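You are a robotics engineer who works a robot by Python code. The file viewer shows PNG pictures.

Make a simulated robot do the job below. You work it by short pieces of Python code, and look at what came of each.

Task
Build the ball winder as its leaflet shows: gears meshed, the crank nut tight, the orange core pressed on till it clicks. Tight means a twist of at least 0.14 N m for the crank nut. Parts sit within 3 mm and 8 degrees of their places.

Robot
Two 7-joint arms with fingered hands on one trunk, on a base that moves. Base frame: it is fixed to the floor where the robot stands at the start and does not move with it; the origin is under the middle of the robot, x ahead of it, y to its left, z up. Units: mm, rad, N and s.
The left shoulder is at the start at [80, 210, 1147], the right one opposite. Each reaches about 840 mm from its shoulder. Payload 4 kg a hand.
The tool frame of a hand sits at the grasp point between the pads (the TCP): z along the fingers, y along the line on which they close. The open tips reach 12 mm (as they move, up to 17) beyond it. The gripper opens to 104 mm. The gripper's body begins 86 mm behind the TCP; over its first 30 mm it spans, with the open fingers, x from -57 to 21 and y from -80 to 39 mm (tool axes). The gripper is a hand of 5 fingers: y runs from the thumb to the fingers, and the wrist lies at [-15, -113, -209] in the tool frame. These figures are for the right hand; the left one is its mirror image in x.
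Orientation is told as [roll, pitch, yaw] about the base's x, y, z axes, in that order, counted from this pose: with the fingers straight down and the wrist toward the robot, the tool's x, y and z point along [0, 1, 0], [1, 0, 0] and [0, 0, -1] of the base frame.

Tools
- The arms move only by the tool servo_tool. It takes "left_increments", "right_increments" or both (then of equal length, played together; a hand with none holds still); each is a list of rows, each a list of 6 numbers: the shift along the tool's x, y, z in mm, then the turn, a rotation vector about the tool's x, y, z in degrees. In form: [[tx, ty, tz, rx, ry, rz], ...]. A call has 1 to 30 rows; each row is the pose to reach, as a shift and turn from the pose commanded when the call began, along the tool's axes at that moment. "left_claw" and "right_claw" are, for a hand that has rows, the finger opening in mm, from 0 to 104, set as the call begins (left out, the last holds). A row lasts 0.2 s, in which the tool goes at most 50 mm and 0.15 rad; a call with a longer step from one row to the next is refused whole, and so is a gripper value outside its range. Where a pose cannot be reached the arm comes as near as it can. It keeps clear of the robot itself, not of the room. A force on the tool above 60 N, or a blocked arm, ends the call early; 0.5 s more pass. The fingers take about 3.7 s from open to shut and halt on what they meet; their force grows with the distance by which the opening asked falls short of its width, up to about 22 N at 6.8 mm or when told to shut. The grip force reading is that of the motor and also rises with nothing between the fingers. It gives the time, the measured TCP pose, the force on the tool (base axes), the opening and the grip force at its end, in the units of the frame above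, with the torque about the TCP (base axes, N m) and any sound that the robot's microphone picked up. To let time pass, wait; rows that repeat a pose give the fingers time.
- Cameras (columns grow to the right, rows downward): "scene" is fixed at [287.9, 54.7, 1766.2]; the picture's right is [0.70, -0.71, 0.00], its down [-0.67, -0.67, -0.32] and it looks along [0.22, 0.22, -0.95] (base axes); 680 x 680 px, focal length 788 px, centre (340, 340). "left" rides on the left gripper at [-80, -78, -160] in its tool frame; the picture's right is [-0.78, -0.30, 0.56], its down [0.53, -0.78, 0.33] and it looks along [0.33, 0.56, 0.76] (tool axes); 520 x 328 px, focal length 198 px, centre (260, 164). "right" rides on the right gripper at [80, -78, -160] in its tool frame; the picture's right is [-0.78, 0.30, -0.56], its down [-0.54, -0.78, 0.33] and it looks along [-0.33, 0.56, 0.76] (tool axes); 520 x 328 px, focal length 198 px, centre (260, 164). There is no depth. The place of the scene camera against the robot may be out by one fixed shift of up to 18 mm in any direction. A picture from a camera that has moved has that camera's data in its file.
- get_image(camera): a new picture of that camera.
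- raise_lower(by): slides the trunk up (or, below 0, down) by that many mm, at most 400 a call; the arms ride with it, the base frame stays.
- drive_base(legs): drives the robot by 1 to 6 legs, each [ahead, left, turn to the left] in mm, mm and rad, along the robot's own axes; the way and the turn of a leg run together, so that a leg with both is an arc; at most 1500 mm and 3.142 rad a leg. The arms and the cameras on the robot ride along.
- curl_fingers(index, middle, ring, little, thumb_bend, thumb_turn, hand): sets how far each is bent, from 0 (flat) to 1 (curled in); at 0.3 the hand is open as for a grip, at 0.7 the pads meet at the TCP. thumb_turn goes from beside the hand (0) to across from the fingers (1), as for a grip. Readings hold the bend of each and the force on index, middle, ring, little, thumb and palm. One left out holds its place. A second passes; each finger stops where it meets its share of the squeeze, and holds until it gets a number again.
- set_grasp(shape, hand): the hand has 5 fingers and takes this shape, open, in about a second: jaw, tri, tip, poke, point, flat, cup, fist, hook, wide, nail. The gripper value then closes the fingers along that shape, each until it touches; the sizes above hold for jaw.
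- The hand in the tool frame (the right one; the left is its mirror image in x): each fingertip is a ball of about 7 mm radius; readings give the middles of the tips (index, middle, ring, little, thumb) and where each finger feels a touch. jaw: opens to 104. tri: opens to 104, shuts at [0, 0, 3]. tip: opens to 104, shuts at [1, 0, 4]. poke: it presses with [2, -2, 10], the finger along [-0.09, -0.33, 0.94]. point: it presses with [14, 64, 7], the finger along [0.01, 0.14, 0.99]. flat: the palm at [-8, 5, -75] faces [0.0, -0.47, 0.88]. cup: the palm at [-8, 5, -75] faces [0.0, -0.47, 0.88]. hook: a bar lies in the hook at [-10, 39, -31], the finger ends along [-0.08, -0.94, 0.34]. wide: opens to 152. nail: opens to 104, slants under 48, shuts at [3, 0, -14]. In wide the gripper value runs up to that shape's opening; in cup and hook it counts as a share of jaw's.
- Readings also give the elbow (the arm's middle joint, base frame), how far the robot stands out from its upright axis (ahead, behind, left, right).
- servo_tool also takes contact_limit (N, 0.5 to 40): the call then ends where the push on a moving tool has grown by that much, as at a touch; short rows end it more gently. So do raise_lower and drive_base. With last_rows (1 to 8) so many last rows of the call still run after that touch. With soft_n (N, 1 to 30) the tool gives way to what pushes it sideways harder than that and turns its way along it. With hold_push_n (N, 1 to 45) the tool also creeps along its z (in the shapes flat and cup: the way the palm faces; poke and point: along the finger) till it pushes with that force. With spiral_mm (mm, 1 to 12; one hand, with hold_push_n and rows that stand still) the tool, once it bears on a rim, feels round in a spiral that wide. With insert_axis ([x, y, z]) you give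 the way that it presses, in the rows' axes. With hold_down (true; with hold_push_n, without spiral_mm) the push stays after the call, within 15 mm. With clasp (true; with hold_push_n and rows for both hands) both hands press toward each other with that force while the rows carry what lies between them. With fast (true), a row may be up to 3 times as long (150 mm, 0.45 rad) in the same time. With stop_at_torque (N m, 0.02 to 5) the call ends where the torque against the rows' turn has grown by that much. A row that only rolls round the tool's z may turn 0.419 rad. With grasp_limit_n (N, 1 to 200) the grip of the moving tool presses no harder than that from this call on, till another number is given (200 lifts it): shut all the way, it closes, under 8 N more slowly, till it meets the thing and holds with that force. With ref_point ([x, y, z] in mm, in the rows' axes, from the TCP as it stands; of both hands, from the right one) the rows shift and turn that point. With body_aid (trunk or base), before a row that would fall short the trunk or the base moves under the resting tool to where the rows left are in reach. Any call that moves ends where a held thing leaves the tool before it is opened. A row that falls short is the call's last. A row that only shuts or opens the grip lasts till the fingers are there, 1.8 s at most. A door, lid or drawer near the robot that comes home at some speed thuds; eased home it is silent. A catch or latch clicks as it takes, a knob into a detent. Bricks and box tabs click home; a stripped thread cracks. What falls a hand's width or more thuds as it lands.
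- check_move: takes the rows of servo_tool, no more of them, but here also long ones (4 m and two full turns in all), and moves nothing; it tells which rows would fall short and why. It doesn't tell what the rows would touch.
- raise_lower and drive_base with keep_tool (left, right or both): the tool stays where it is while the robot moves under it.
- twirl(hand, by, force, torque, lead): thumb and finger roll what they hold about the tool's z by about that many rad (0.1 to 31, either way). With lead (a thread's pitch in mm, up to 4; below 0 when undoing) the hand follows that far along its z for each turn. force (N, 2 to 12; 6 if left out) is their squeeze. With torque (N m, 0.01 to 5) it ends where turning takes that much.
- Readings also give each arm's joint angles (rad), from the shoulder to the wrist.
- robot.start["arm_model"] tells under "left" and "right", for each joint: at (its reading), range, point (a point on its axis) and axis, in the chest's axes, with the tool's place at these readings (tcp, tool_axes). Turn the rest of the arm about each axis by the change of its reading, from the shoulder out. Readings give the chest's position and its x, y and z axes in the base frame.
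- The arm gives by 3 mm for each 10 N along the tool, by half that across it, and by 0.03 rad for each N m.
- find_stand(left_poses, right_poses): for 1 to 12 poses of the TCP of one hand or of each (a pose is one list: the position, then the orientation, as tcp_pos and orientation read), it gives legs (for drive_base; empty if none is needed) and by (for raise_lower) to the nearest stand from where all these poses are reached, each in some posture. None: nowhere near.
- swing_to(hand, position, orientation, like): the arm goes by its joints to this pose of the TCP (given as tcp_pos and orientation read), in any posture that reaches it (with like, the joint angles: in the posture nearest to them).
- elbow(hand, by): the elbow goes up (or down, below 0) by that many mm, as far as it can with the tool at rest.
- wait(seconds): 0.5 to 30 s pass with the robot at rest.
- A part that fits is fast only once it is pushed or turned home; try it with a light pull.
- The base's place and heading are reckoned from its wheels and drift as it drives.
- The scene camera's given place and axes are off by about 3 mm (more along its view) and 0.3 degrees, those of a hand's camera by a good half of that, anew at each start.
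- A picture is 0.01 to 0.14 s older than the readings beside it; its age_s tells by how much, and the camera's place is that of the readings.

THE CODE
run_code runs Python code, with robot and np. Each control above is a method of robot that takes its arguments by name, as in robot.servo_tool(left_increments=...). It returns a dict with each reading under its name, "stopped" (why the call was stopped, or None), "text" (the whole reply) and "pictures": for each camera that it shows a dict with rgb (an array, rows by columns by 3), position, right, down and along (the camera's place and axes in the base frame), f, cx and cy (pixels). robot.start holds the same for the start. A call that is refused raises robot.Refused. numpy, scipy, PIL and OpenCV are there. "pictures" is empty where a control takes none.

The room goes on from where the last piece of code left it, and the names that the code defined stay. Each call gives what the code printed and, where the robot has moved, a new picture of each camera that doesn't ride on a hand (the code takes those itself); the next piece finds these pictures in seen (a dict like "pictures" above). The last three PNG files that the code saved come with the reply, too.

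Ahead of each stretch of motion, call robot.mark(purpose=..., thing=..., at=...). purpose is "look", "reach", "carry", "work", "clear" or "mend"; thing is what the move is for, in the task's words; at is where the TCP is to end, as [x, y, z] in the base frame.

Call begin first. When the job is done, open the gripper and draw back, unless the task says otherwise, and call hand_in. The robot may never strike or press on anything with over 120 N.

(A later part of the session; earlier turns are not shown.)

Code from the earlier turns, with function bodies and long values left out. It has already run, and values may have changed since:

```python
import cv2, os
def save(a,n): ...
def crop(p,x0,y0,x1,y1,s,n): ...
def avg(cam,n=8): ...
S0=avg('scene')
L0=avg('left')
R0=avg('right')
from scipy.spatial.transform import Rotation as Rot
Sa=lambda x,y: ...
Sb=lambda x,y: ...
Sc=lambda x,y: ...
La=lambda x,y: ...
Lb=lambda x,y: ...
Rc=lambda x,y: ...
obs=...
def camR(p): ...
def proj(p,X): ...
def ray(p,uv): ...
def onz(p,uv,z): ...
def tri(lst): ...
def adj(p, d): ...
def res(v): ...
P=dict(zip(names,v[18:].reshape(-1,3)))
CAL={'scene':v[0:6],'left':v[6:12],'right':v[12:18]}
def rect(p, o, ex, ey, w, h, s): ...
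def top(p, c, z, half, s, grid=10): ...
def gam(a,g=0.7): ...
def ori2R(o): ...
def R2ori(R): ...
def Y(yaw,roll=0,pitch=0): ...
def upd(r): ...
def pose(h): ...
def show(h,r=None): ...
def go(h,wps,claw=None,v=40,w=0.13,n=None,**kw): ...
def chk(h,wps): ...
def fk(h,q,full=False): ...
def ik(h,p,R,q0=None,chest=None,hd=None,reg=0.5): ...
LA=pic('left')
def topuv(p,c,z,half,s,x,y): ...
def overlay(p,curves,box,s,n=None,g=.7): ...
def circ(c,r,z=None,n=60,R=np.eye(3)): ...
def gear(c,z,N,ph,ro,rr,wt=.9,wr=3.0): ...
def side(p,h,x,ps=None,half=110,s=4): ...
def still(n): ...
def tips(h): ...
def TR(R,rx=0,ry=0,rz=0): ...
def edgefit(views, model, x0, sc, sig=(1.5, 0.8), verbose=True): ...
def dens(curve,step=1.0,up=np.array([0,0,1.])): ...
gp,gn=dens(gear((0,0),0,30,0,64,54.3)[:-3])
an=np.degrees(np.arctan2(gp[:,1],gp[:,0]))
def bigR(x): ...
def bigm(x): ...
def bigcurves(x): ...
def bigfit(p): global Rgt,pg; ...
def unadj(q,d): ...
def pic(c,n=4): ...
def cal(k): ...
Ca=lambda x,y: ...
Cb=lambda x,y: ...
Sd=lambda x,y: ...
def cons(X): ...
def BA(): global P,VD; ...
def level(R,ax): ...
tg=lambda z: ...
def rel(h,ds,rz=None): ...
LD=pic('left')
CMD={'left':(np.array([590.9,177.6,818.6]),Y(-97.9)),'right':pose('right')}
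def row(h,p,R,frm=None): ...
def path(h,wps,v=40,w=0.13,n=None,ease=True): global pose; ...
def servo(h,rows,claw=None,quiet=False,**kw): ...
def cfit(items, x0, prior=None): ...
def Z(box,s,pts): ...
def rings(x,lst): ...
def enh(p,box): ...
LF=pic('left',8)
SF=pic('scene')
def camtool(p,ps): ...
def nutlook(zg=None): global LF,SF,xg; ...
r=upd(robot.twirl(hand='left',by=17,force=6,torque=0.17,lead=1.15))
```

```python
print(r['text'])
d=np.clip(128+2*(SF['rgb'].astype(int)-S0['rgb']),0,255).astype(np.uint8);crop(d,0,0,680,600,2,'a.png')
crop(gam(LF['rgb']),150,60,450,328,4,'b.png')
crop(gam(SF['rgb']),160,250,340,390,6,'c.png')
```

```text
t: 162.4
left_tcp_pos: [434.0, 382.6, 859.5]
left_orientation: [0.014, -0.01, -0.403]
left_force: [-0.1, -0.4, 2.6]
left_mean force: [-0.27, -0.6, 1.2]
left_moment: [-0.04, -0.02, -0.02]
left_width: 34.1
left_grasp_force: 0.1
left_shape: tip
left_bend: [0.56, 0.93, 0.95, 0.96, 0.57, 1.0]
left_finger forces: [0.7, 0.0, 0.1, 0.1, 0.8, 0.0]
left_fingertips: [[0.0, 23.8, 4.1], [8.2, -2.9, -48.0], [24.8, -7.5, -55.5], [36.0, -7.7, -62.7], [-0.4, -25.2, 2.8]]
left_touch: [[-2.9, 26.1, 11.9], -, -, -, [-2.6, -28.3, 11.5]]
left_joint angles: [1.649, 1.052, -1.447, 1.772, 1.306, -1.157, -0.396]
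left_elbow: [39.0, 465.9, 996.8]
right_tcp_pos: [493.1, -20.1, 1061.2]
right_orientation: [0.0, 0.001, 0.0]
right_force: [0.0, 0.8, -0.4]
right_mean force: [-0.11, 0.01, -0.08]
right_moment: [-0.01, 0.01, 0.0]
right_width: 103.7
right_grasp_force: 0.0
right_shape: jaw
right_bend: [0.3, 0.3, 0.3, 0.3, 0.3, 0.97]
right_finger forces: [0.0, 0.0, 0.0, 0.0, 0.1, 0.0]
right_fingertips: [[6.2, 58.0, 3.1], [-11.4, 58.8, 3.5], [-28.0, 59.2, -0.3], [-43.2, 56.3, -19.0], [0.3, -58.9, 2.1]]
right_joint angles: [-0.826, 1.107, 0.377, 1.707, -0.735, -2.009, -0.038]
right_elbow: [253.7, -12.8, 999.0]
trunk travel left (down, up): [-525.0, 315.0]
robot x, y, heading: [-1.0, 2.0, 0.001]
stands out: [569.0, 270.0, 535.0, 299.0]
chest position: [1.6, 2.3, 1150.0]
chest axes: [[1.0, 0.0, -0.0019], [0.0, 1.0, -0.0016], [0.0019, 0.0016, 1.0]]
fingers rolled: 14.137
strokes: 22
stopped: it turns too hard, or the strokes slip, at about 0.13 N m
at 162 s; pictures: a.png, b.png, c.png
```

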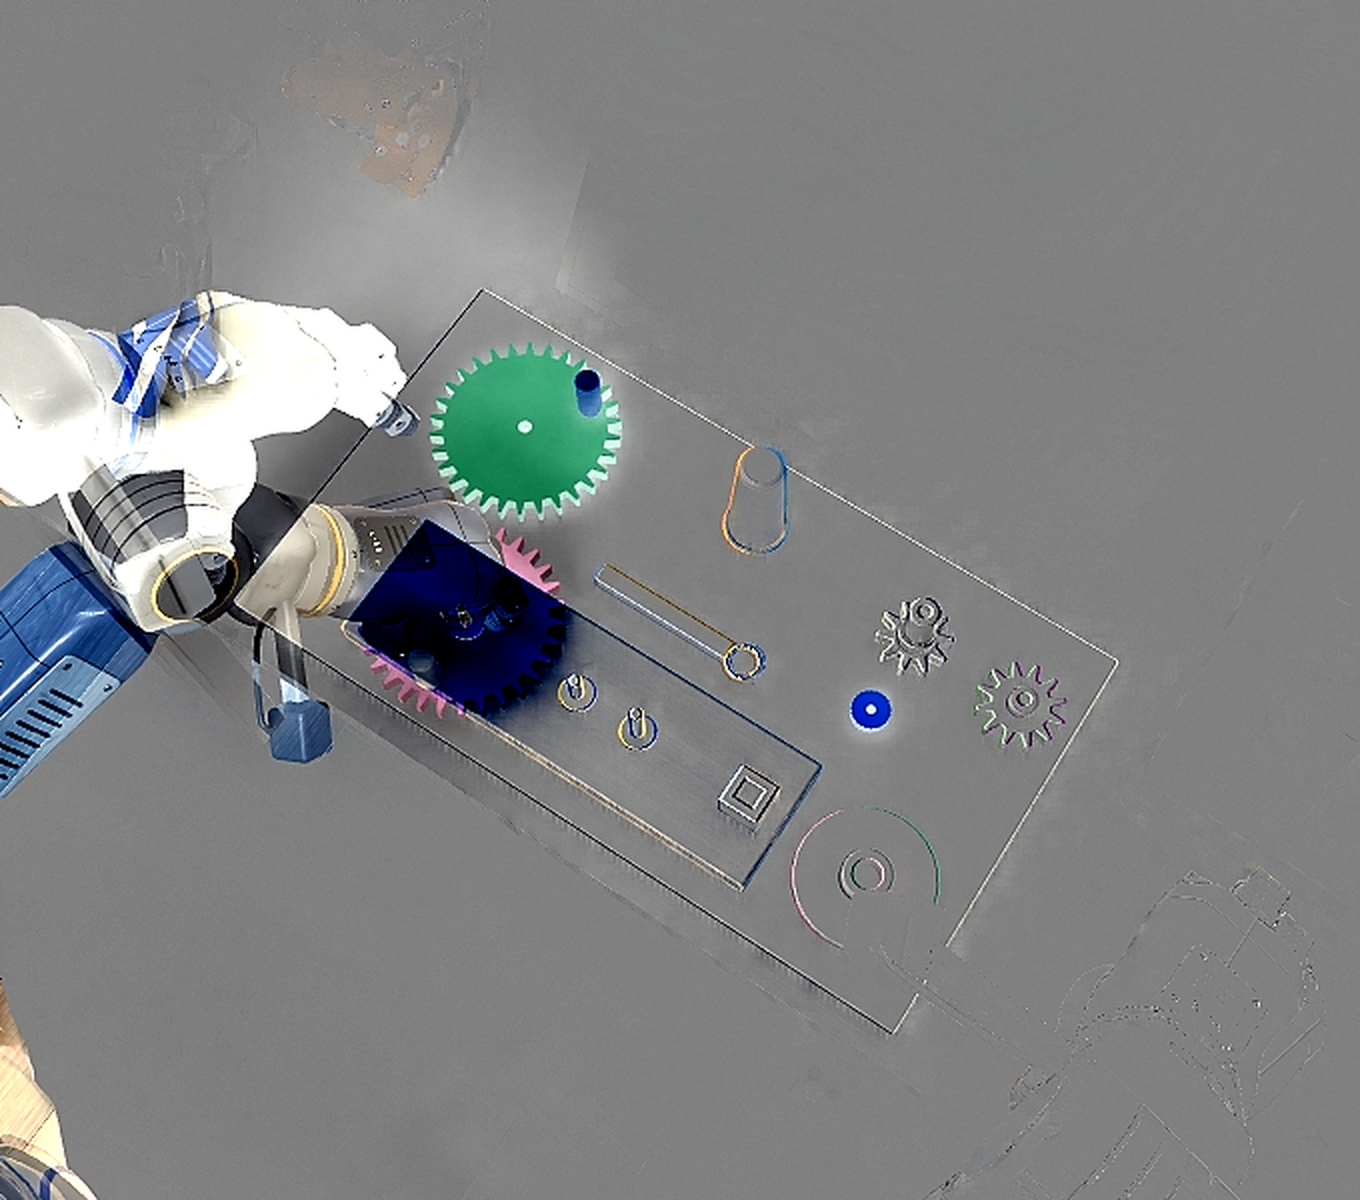

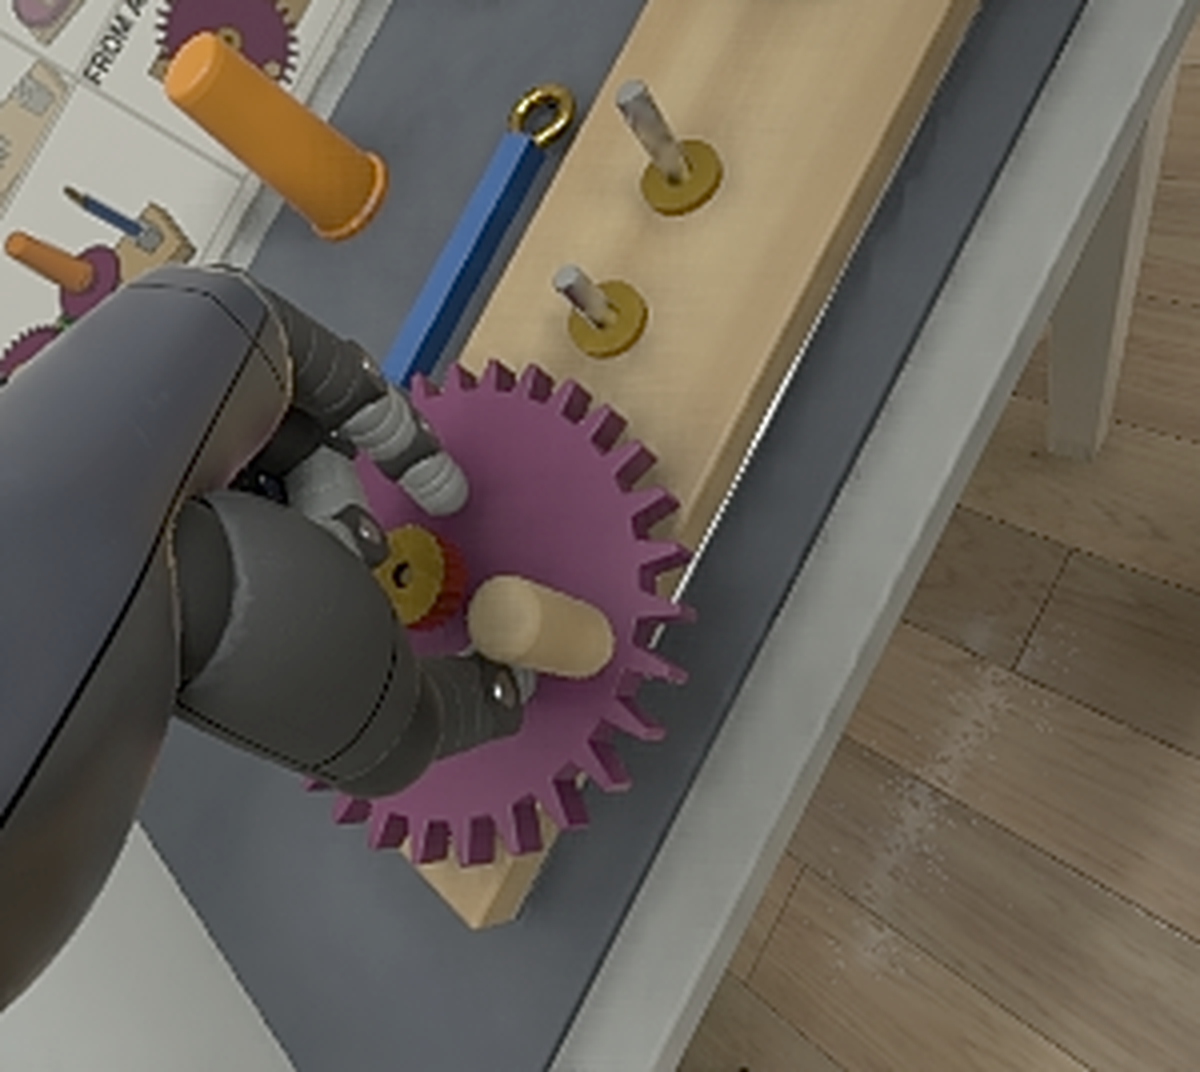

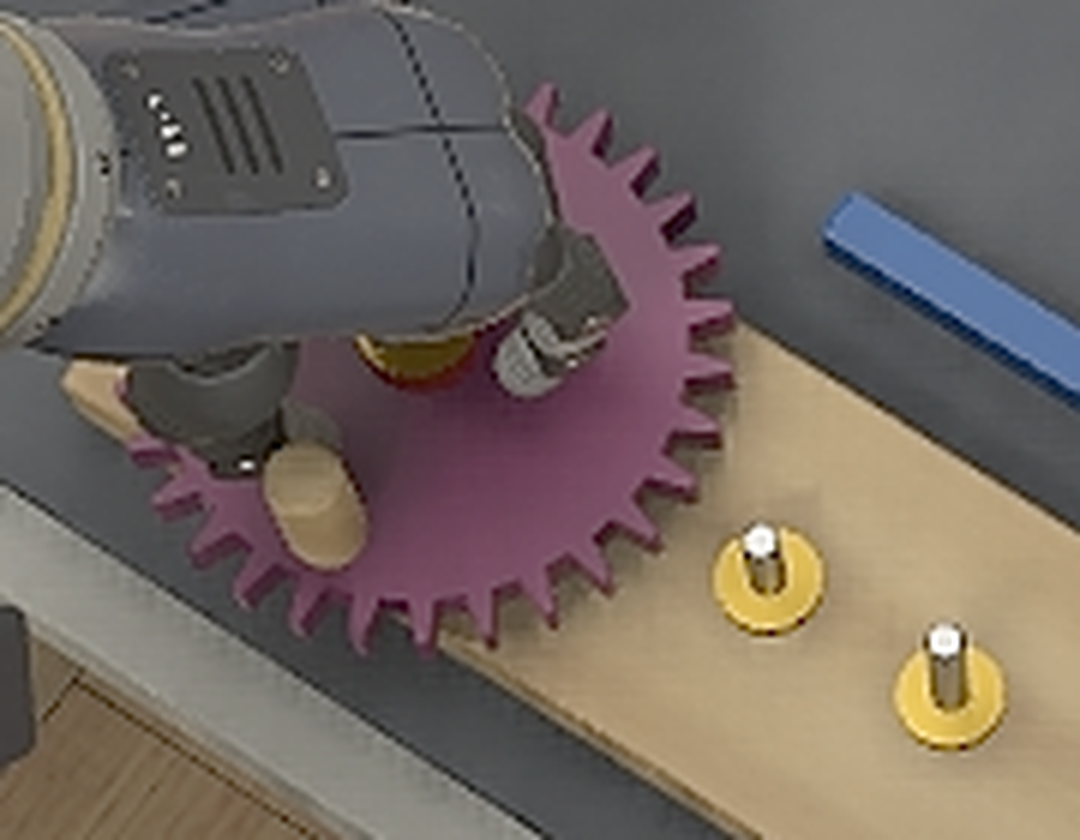

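```python
S1=cal('S')
def shift(pa,pb,c,half=20):
    a=top(pa,c,c[2],half,3,0).astype(np.float32);b=top(pb,c,c[2],half+6,3,0).astype(np.float32)
    m=cv2.matchTemplate(b,a,cv2.TM_CCOEFF_NORMED);i,j=np.unravel_index(m.argmax(),m.shape)
    try:
        di=.5*(m[i-1,j]-m[i+1,j])/(m[i-1,j]-2*m[i,j]+m[i+1,j]);dj=.5*(m[i,j-1]-m[i,j+1])/(m[i,j-1]-2*m[i,j]+m[i,j+1])
    except IndexError: di=dj=0
    return np.array([-((i+di)/3-6),-((j+dj)/3-6),m.max()])
for n in ['w2','w3','sFL','white','green','ring','core']: print(n,shift(S1,SF,P[n]))
def bigm2(x,lo,hi):
    m=(an>lo)&(an<hi);R=bigR(x);return gp[m]@R.T+x[:3],gn[m]@R.T
xs=edgefit([SF],lambda y:bigm2(np.r_[y[:2],847,y[2],0,0],-30,170),[445.5,395,-158],[1,1,1],sig=(2,1.2,.8))
xg=edgefit([LF],lambda y:bigm2(np.r_[y[:2],847,y[2],0,0],-70,130),xs,[1,1,1],sig=(2,1.2,.8))
uv=(235+175/11,165+428/11)
for z in (857,858,859,860,861): print(z,onz(LF,uv,z)[:2]-xg[:2])
b2=(235,180,285,230)
overlay(enh(LF,b2),[circ(xg,12.5,859.5),circ(xg,3,859.5),circ(xg,12.5,848)],b2,18,'a.png',g=.8)
overlay(LF,bigcurves(np.r_[xg[:2],847,xg[2],0,0]),(200,120,360,300),6,'b.png')
```

```text
w2 [-0.94  0.9   0.83]
w3 [-0.91  0.96  0.98]
sFL [-0.98  1.    0.99]
white [-0.91  0.83  0.98]
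green [-0.9   0.85  0.98]
ring [-0.96  0.8   0.96]
core [-0.89  0.79  1.  ]
fit [ 445.42  394.98 -156.9 ] -0.802
fit [ 446.41  395.77 -157.16] -0.704
857 [3.56 1.87]
858 [2.83 1.51]
859 [2.1  1.15]
860 [1.38 0.79]
861 [0.65 0.43]
at 162 s; pictures: a.png, b.png
```

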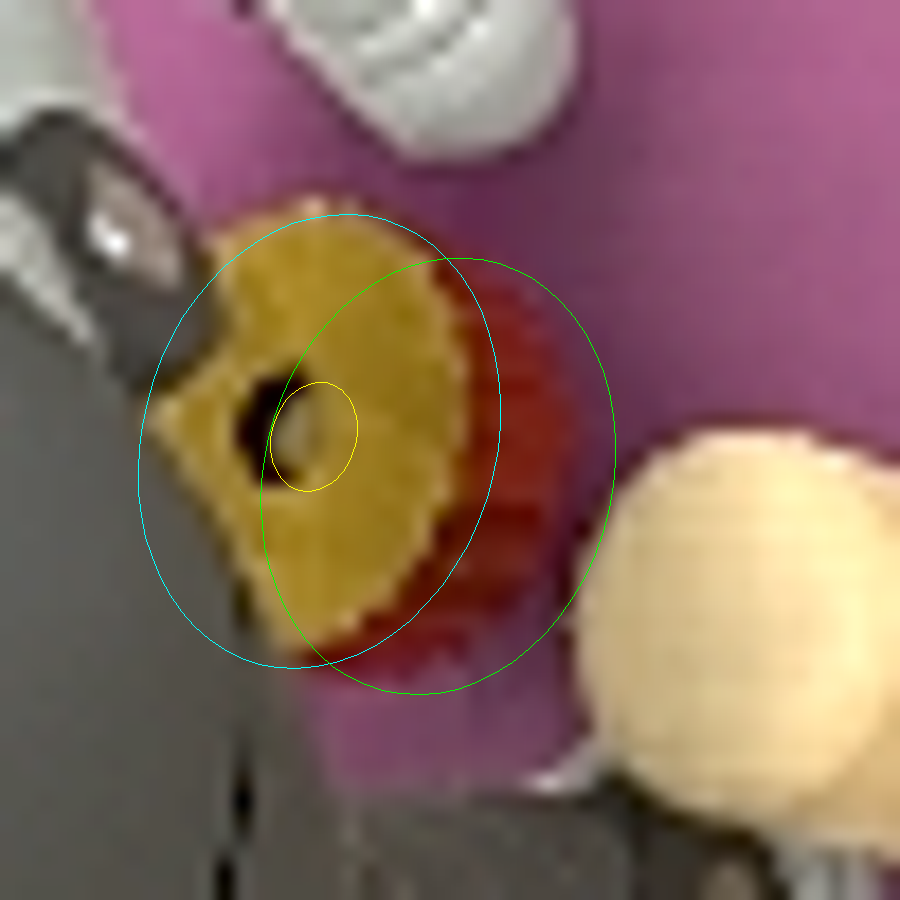

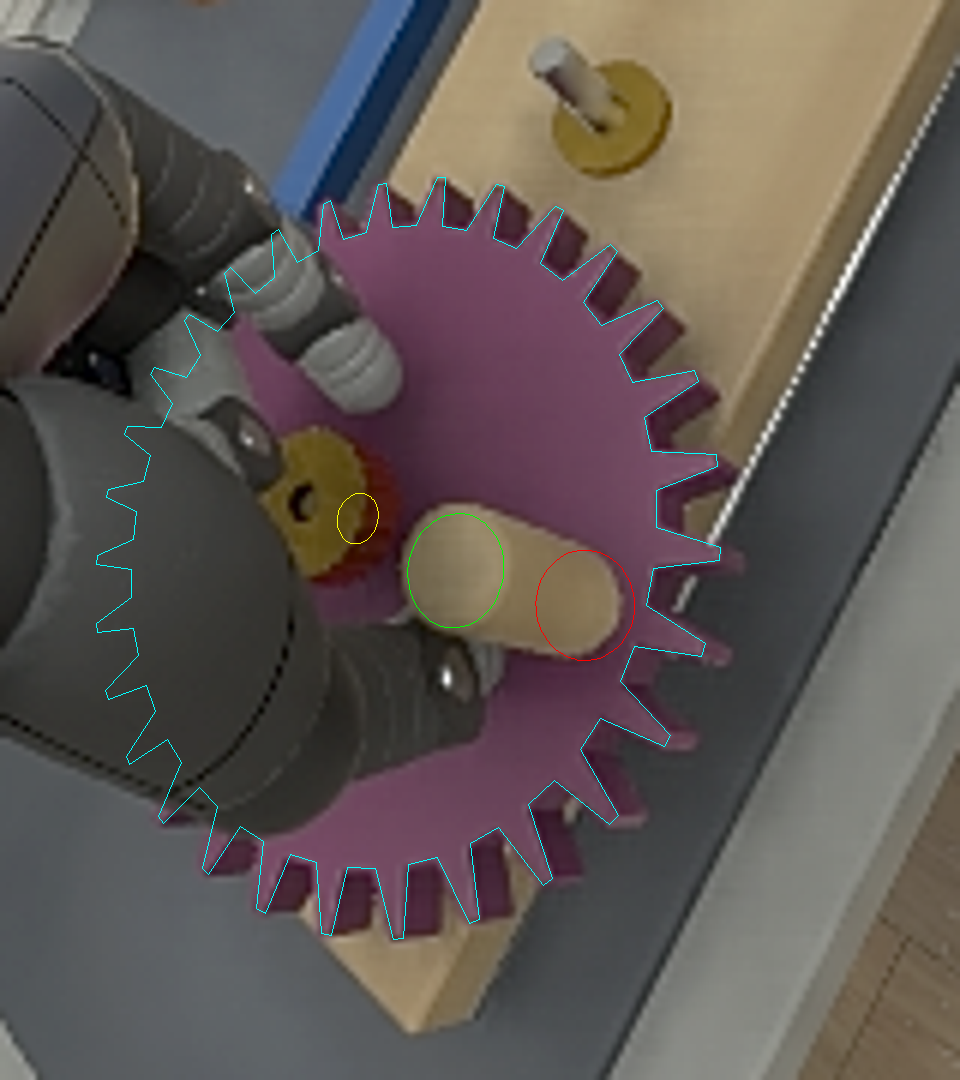

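```python
LC=cal('LC');LDc=adj(LD['raw'],CAL['left'])
c1=onz(LC,obs['p1']['LC'],859.2)
a=overlay(LC,[],(338,172,370,204),22,g=.8);a2=overlay(LC,[circ(c1,3,859.2),circ(c1,4,851),circ(c1,4,847),circ(c1,4,834.7)],(338,172,370,204),22,g=.8)
xd=edgefit([LDc],lambda y:bigm2(np.r_[y[:2],847,y[2],0,0],-70,130),[447,394,-167],[1,1,1],sig=(2,1.2,.8))
b=overlay(LDc,[],(292,235,324,267),22,g=.8);b2_=overlay(LDc,[circ(xd,3,859.2),circ(xd,4,851),circ(xd,4,847)],(292,235,324,267),22,g=.8)
save(np.vstack([np.hstack([a,a2]),np.hstack([b,b2_])]),'a.png')
crop(gam(LA['rgb']),375,92,415,125,22,'b.png')
crop(gam(LC['rgb']),0,150,80,225,12,'c.png')
```

```text
fit [ 447.6   394.27 -166.93] -0.677
at 162 s; pictures: a.png, b.png, c.png
```

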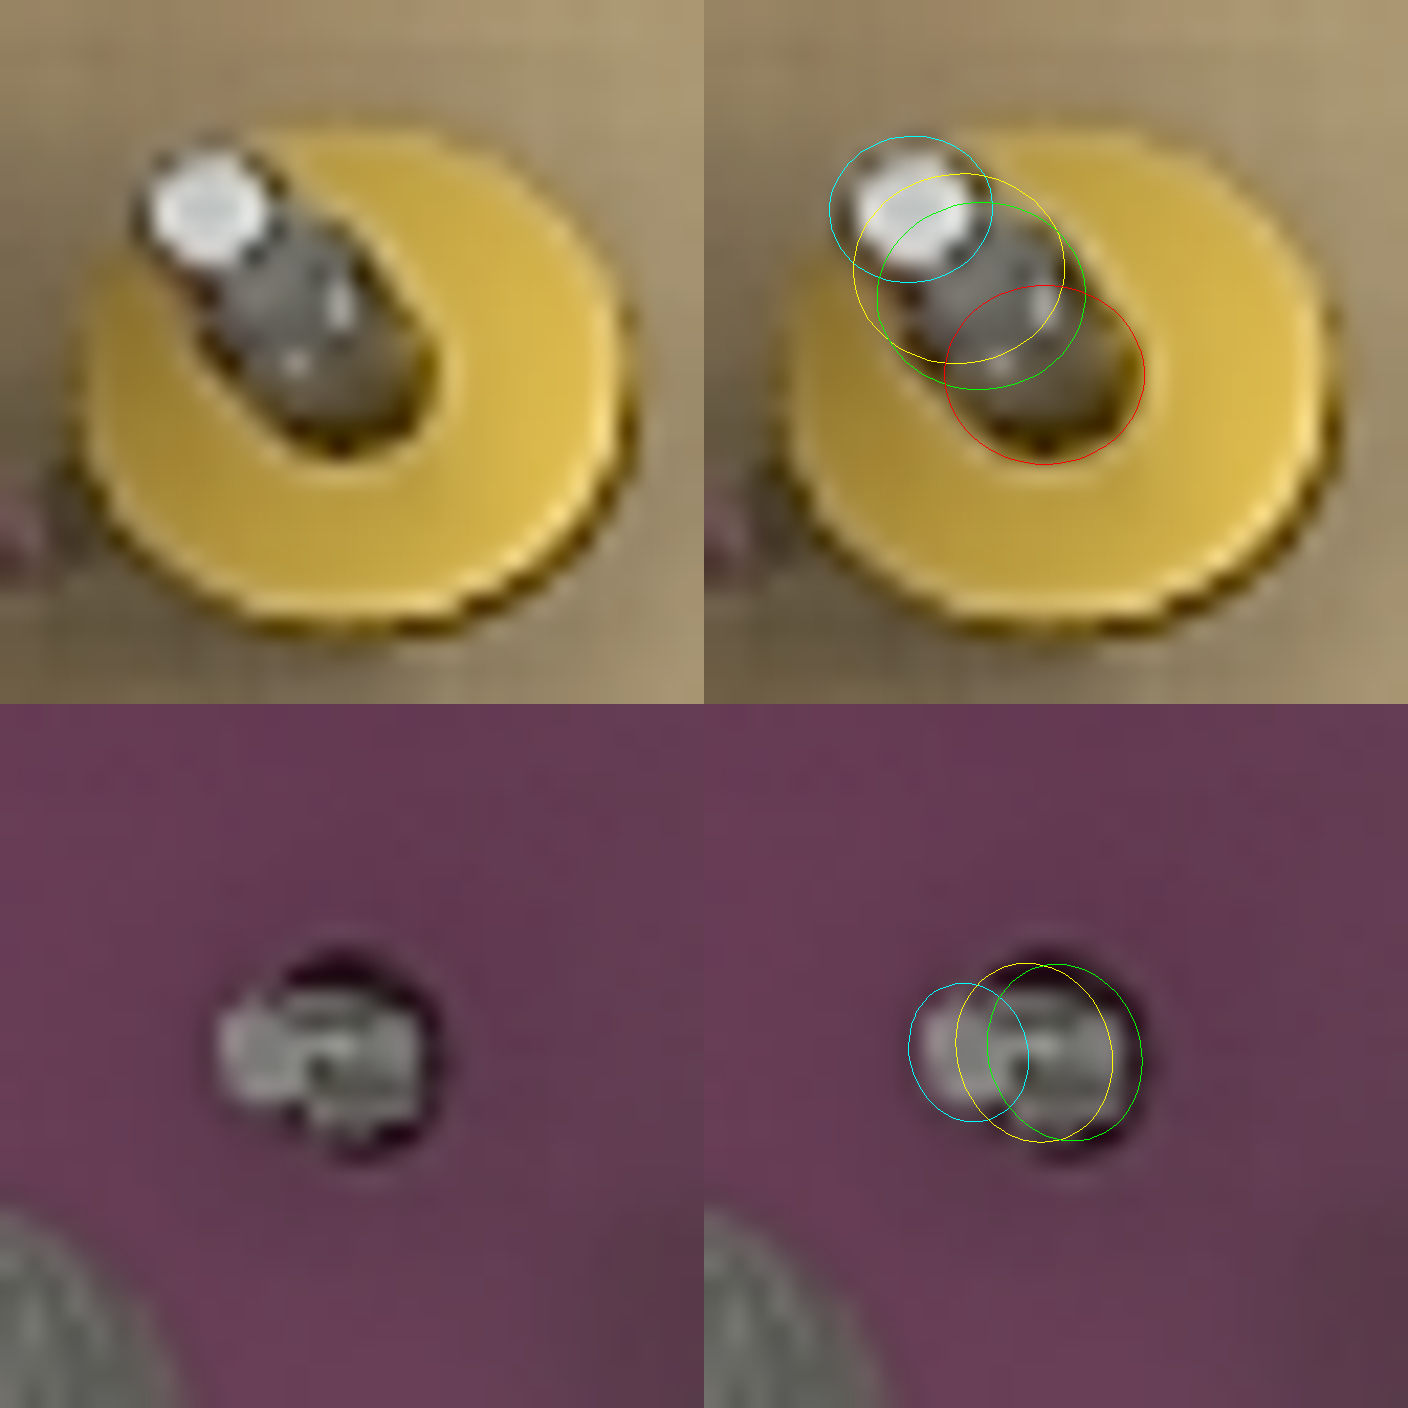

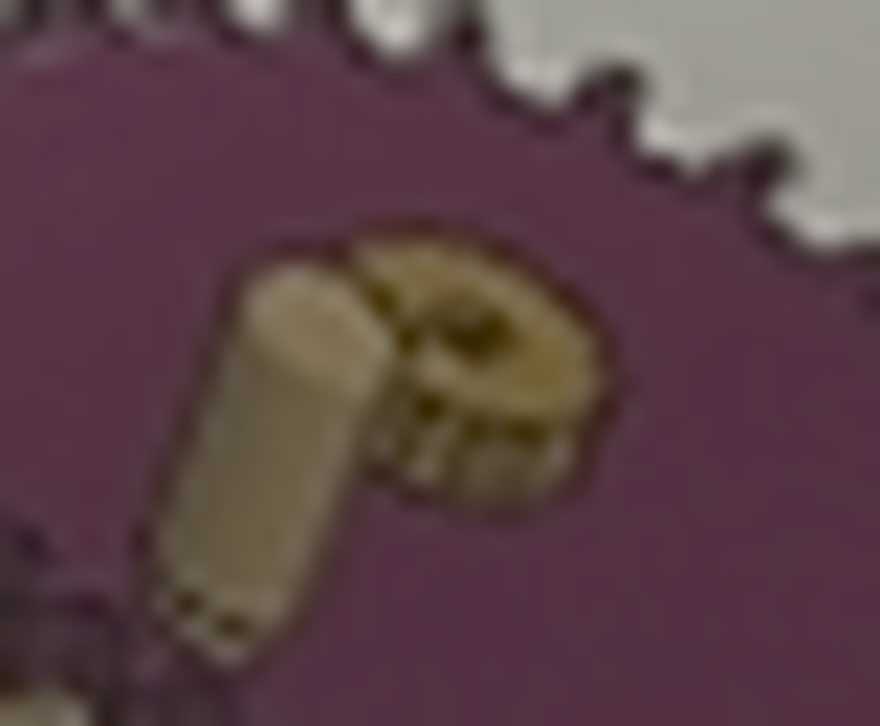

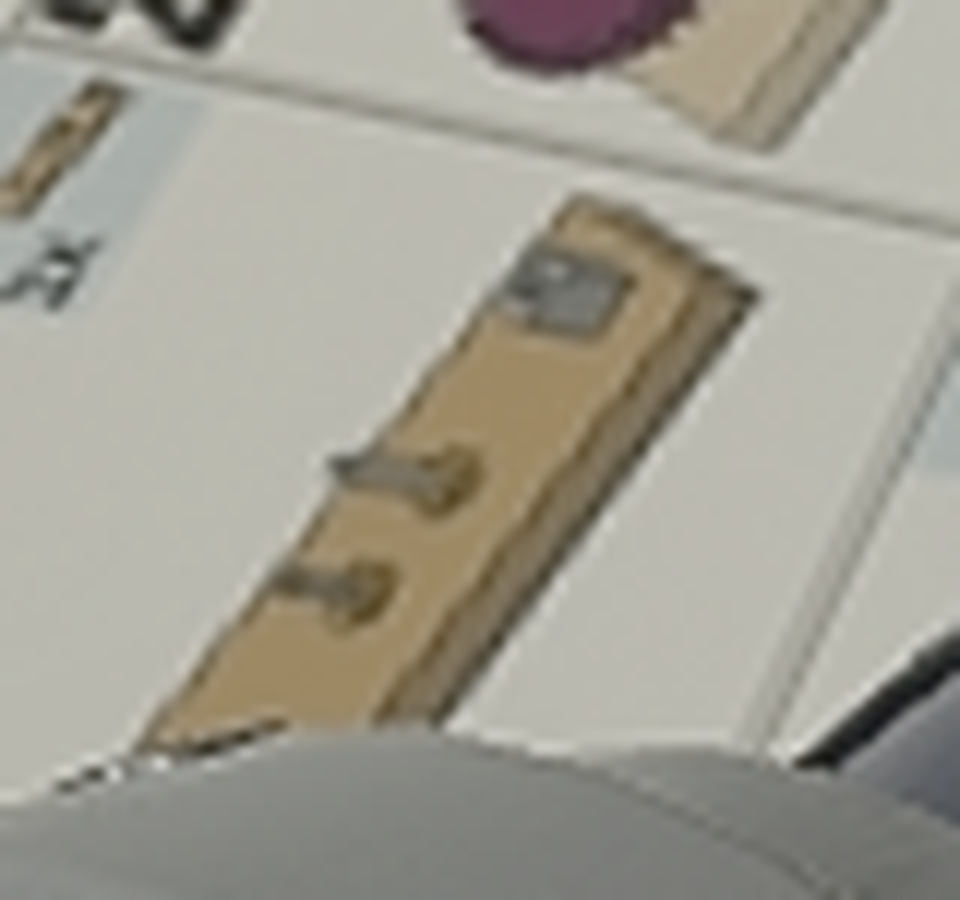

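```python
DS=np.array([-.93,.88,0])
PIN1=np.array([446.1,395.0])
robot.mark(purpose='mend',thing='crank nut',at=[446,395,861])
go('left',[((434.5,383.5,877),Y(-24)),((445,394,883),Y(-50))],v=15)
r=upd(robot.set_grasp(shape='tri',hand='left'));show('left',r)
go('left',[((445,394,877),Y(-50))],claw=38,n=8)
def gearfit(p,x0,z=847): return edgefit([p],lambda y:bigm2(np.r_[y[:2],z,y[2],0,0],-60,110),x0,[1,1,1],sig=(2,1.2,.8))
def nutlook(z=861.8):
    global LF,SF,xg
    LF=pic('left',8);SF=pic('scene');xg=gearfit(LF,xg);b2=(225,155,320,245)
    overlay(enh(LF,b2),[circ(xg,12.5,z),circ(xg,3,z)],b2,10,'a.png',g=.8)
    ps=cpose(LF);print('nut in tool',ps[1].T@(np.r_[xg[:2],z]-ps[0]))
# tool pose implied by a picture's camera pose
CT={}
for h,p,sx in(('left',L0,-1),('right',R0,1)):
    CT[h]=(np.array([80*sx,-77.7,-160.3]),camR(p)@ori2R(robot.start[h+'_orientation']))
CT['left']=(np.array([-79.6,-77.7,-160.3]),Rot.from_rotvec(np.radians([38.61,38.55,143.62])).as_matrix())
def cpose(p):
    t,M=CT[p['cam']];R=camR(p['raw']).T@M;return p['raw']['position']-R@t,R
nutlook()
```

```text
t 164.1 stopped: None
left pos [446.3, 396.2, 883.9] ori [ -0.17  -0.29 -49.9 ] F [-1.1, 0.0, -0.3] M [-0.02, -0.01, -0.03] w 34.1 g 0.1
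 ff [0.1, 0.0, 0.0, 0.0, 0.0, 0.0] tips [[0.0, 23.8, 4.1], [8.2, -2.9, -48.0], [24.8, -7.5, -55.5], [36.6, -7.9, -62.3], [-0.4, -25.2, 2.8]] q [1.471, 1.166, -1.316, 1.484, 1.663, -1.382, -0.953]
 > left joints allow a turn about the tool's z of: [2.269, -3.491]
 meas-cmd [1.3 2.2 0.9]
t 165.0 stopped: None
left pos [445.9, 395.8, 883.9] ori [ -0.17  -0.29 -49.73] F [0.9, 0.2, 0.1] M [0.01, -0.02, 0.0] w 94.5 g 0.1
 ff [0.1, 0.0, 0.1, 0.0, 0.0, 0.0] tips [[-8.0, 54.9, 4.2], [10.6, 49.9, 3.8], [24.8, -7.5, -55.5], [36.6, -7.9, -62.3], [0.2, -58.0, 2.0]] q [1.473, 1.166, -1.316, 1.487, 1.662, -1.382, -0.949]
t 167.9 stopped: None
left pos [445.7, 394.9, 876.5] ori [ -0.17  -0.29 -49.73] F [-0.4, 0.4, -0.4] M [0.02, 0.01, 0.02] w 37.6 g 0.2
 ff [0.0, 0.0, 0.0, 0.1, 0.0, 0.1] tips [[-8.5, 26.8, 3.8], [7.4, 26.1, 4.1], [24.8, -7.5, -55.5], [36.9, -7.6, -61.3], [0.1, -27.7, 3.5]] q [1.475, 1.154, -1.323, 1.485, 1.653, -1.375, -0.956]
 > left joints allow a turn about the tool's z of: [2.269, -3.491]
 meas-cmd [ 0.7  0.9 -0.5]
fit [ 447.25  395.93 -157.06] -0.734
nut in tool [ 1.57 -0.18 14.55]
at 168 s; pictures: scene, a.png
```

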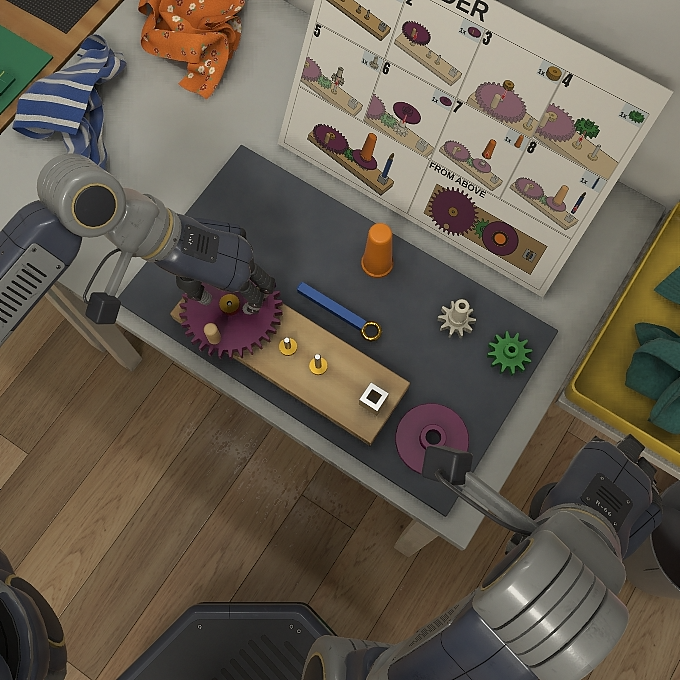

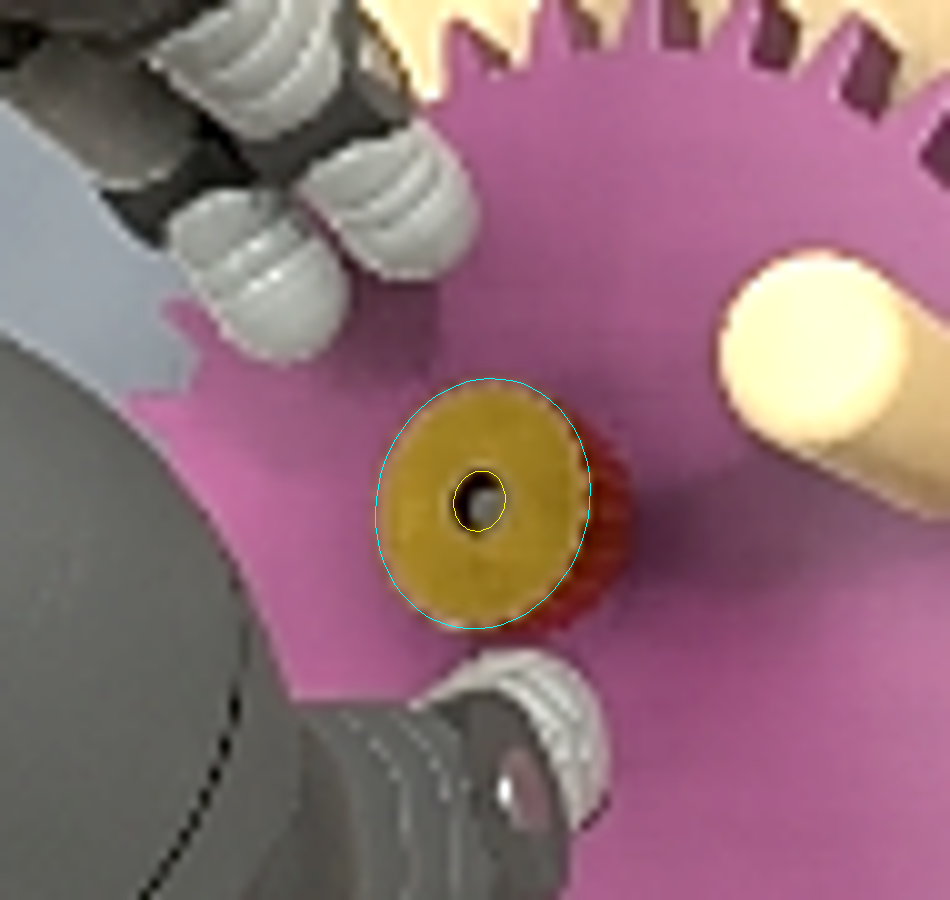

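```python
servo('left',[[1.2,0,4,0,0,0],[2.2,-.3,10,0,0,0],[2.2,-.3,14,0,0,0],[2.2,-.3,15.7,0,0,0]],quiet=True)
servo('left',still(3),claw=0,grasp_limit_n=20)
nutlook()
```

```text
t 171.0 stopped: None
left pos [447.1, 398.4, 861.1] ori [ -0.06  -0.29 -49.68] F [1.7, 2.7, 0.6] M [0.04, -0.01, 0.03] w 16.8 g 20.4
 ff [9.1, 7.8, 0.0, 0.1, 17.9, 0.1] tips [[-9.5, 16.7, 3.3], [9.2, 13.2, 2.6], [24.5, -6.9, -63.1], [35.9, -7.7, -67.2], [1.5, -16.5, 2.6]] q [1.473, 1.122, -1.337, 1.459, 1.63, -1.358, -0.988]
 > left_mean force: [0.53, 0.91, 0.3]
 > left_touch: [[-7.3, 12.3, 3.8], [5.2, 9.2, 3.2], -, -, [-1.3, -11.3, 3.0]]
 > right_mean force: [0.16, 0.1, 0.04]
 > left joints allow a turn about the tool's z of: [2.269, -2.269]
 meas-cmd [ 0.61  2.76 -0.2 ]
fit [ 446.65  395.43 -157.09] -0.753
nut in tool [-2.1   0.97 -2.01]
at 171 s; pictures: scene, a.png
```

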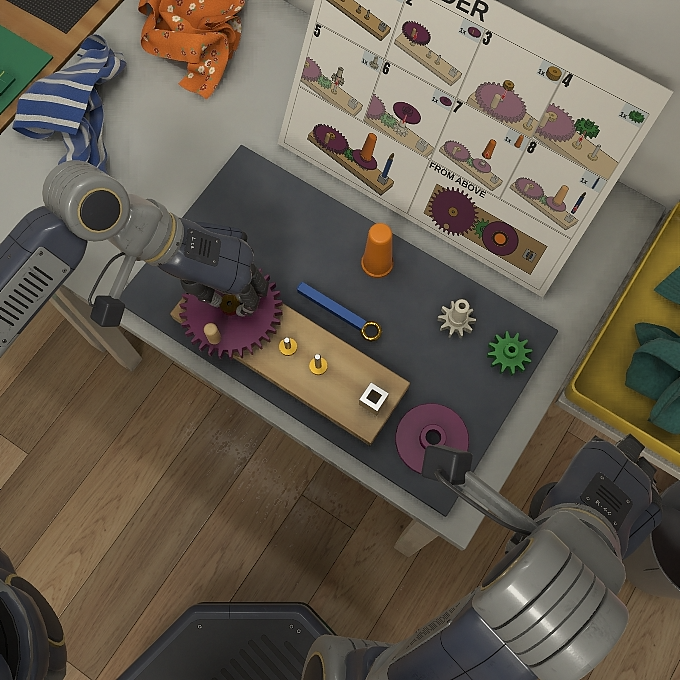

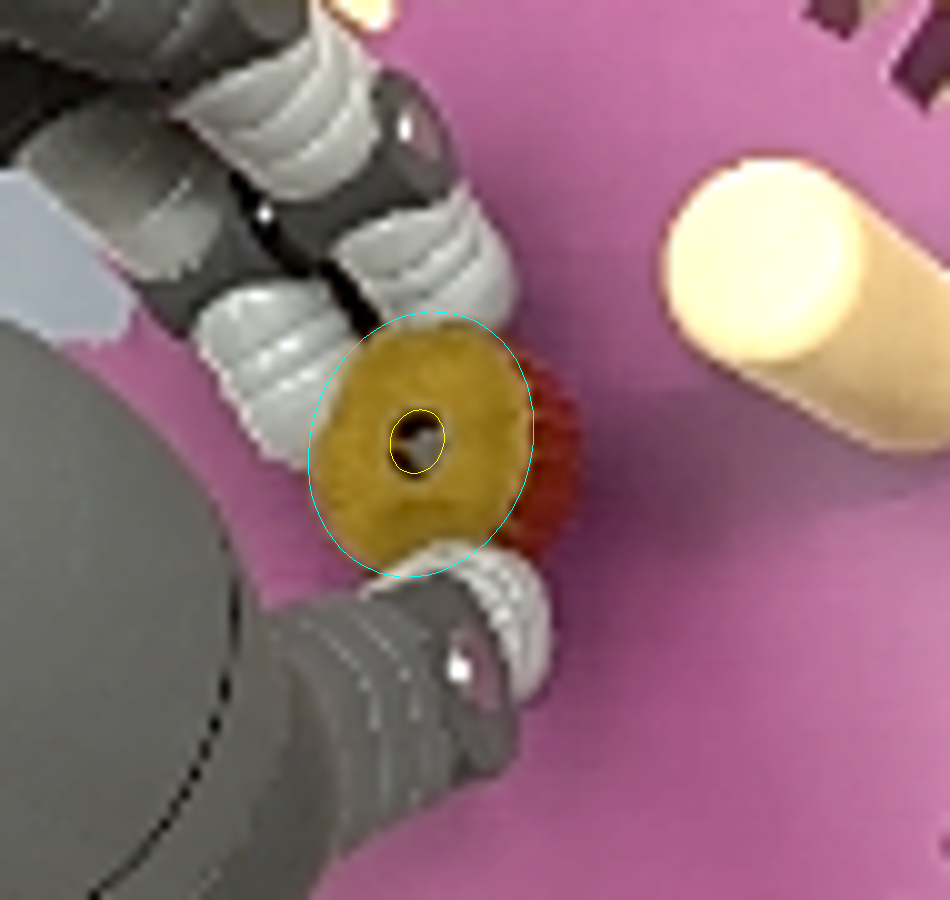

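```python
robot.mark(purpose='work',thing='crank nut',at=[447,397,861])
LF0=LF;SF0=SF
r=servo('left',[[0,0,0,0,0,1.4*(i+1)] for i in range(30)],ref_point=[-1.5,.3,0],stop_at_torque=0.21)
nutlook();print(shift(SF0,SF,P['sFL']),shift(SF0,SF,P['green']))
```

```text
t 180.3 stopped: None
left pos [449.3, 392.1, 861.3] ori [  0.46  -0.29 -91.85] F [2.9, -9.1, 1.1] M [-0.02, -0.01, 0.05] w 3.7 g 19.9
 ff [8.3, 0.0, 0.0, 0.0, 0.0, 0.1] tips [[-7.8, 10.1, 4.4], [8.9, 8.0, 3.0], [24.6, -3.6, -65.8], [35.5, -5.5, -71.4], [2.4, 2.6, -2.4]] q [1.196, 1.232, -1.319, 1.101, 1.806, -1.721, -1.686]
 > left_touch: [[-8.8, 6.1, 3.8], -, -, -, -]
 > left joints allow a turn about the tool's z of: [1.571, -4.189]
 meas-cmd [0. 0. 0.]
fit [ 437.96  396.35 -143.31] -0.599
nut in tool [-11.05  -5.17  -0.65]
[-1.86  4.13  0.97] [-0.14  0.06  0.98]
at 180 s; pictures: scene, a.png
```

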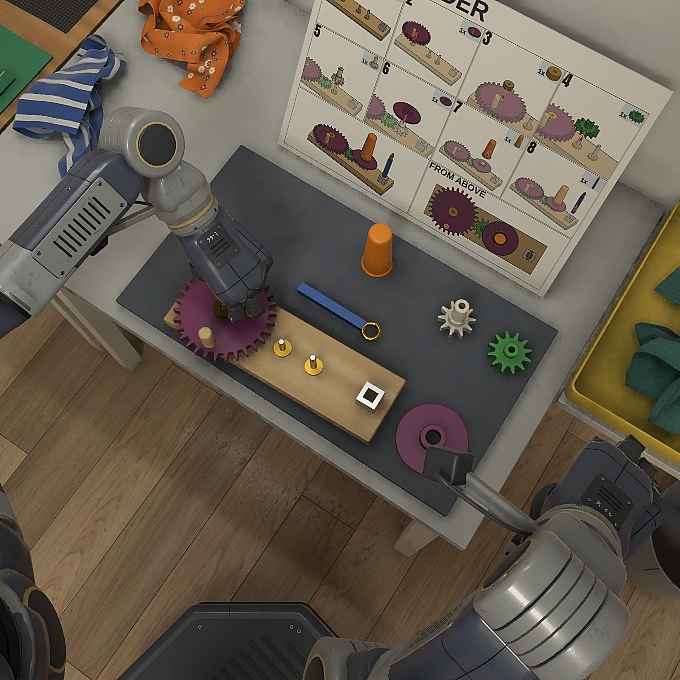

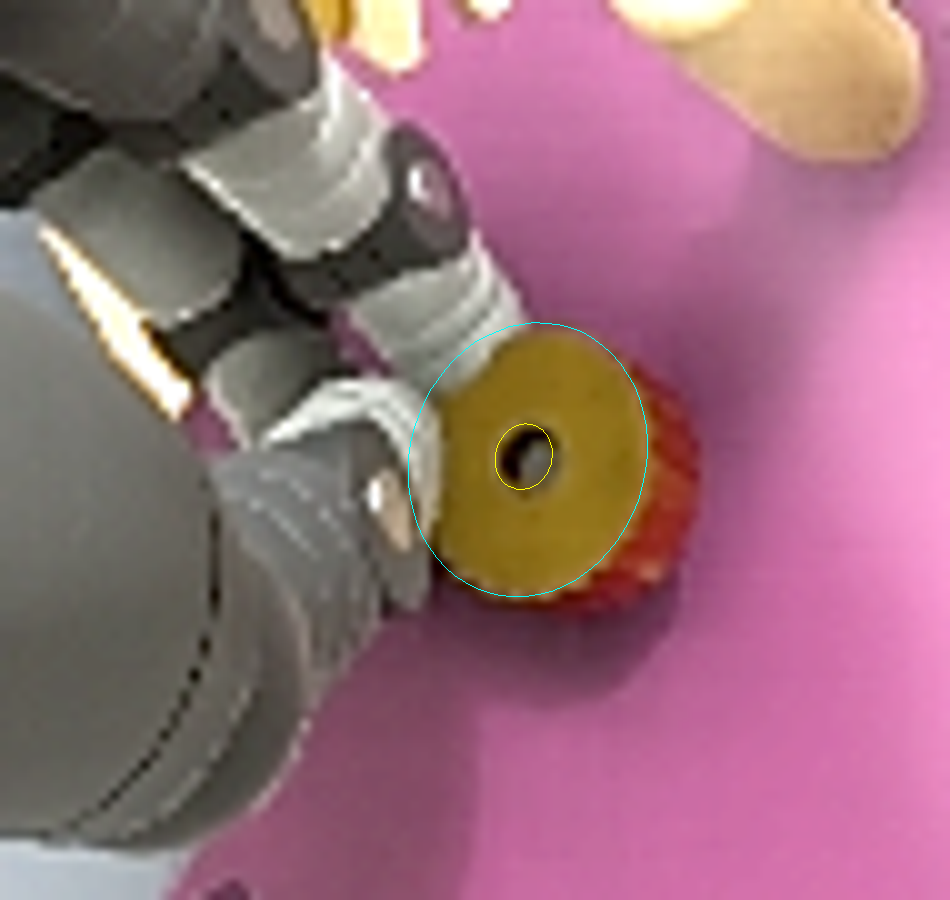

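```python
robot.mark(purpose='mend',thing='crank nut',at=[438,397,861])
servo('left',still(1),claw=42)
nutlook()
```

```text
t 182.3 stopped: None
left pos [449.0, 392.6, 861.0] ori [  0.29  -0.52 -91.9 ] F [1.1, 0.2, 0.3] M [0.03, -0.03, 0.03] w 41.9 g 0.0
 ff [0.1, 0.1, 0.1, 0.0, 0.0, 0.0] tips [[-9.0, 27.3, 3.8], [9.1, 28.8, 4.3], [25.4, -7.6, -56.2], [36.3, -8.3, -62.1], [-0.3, -30.2, 3.4]] q [1.192, 1.232, -1.316, 1.1, 1.805, -1.724, -1.684]
 > left_mean force: [1.2, -2.16, 0.18]
 > right_mean force: [0.04, 0.11, 0.07]
 > left joints allow a turn about the tool's z of: [1.571, -2.967]
 meas-cmd [-0.3  0.5 -0.3]
fit [ 438.87  398.04 -143.29] -0.615
nut in tool [-11.22  -5.25  -1.98]
at 182 s; pictures: scene, a.png
```

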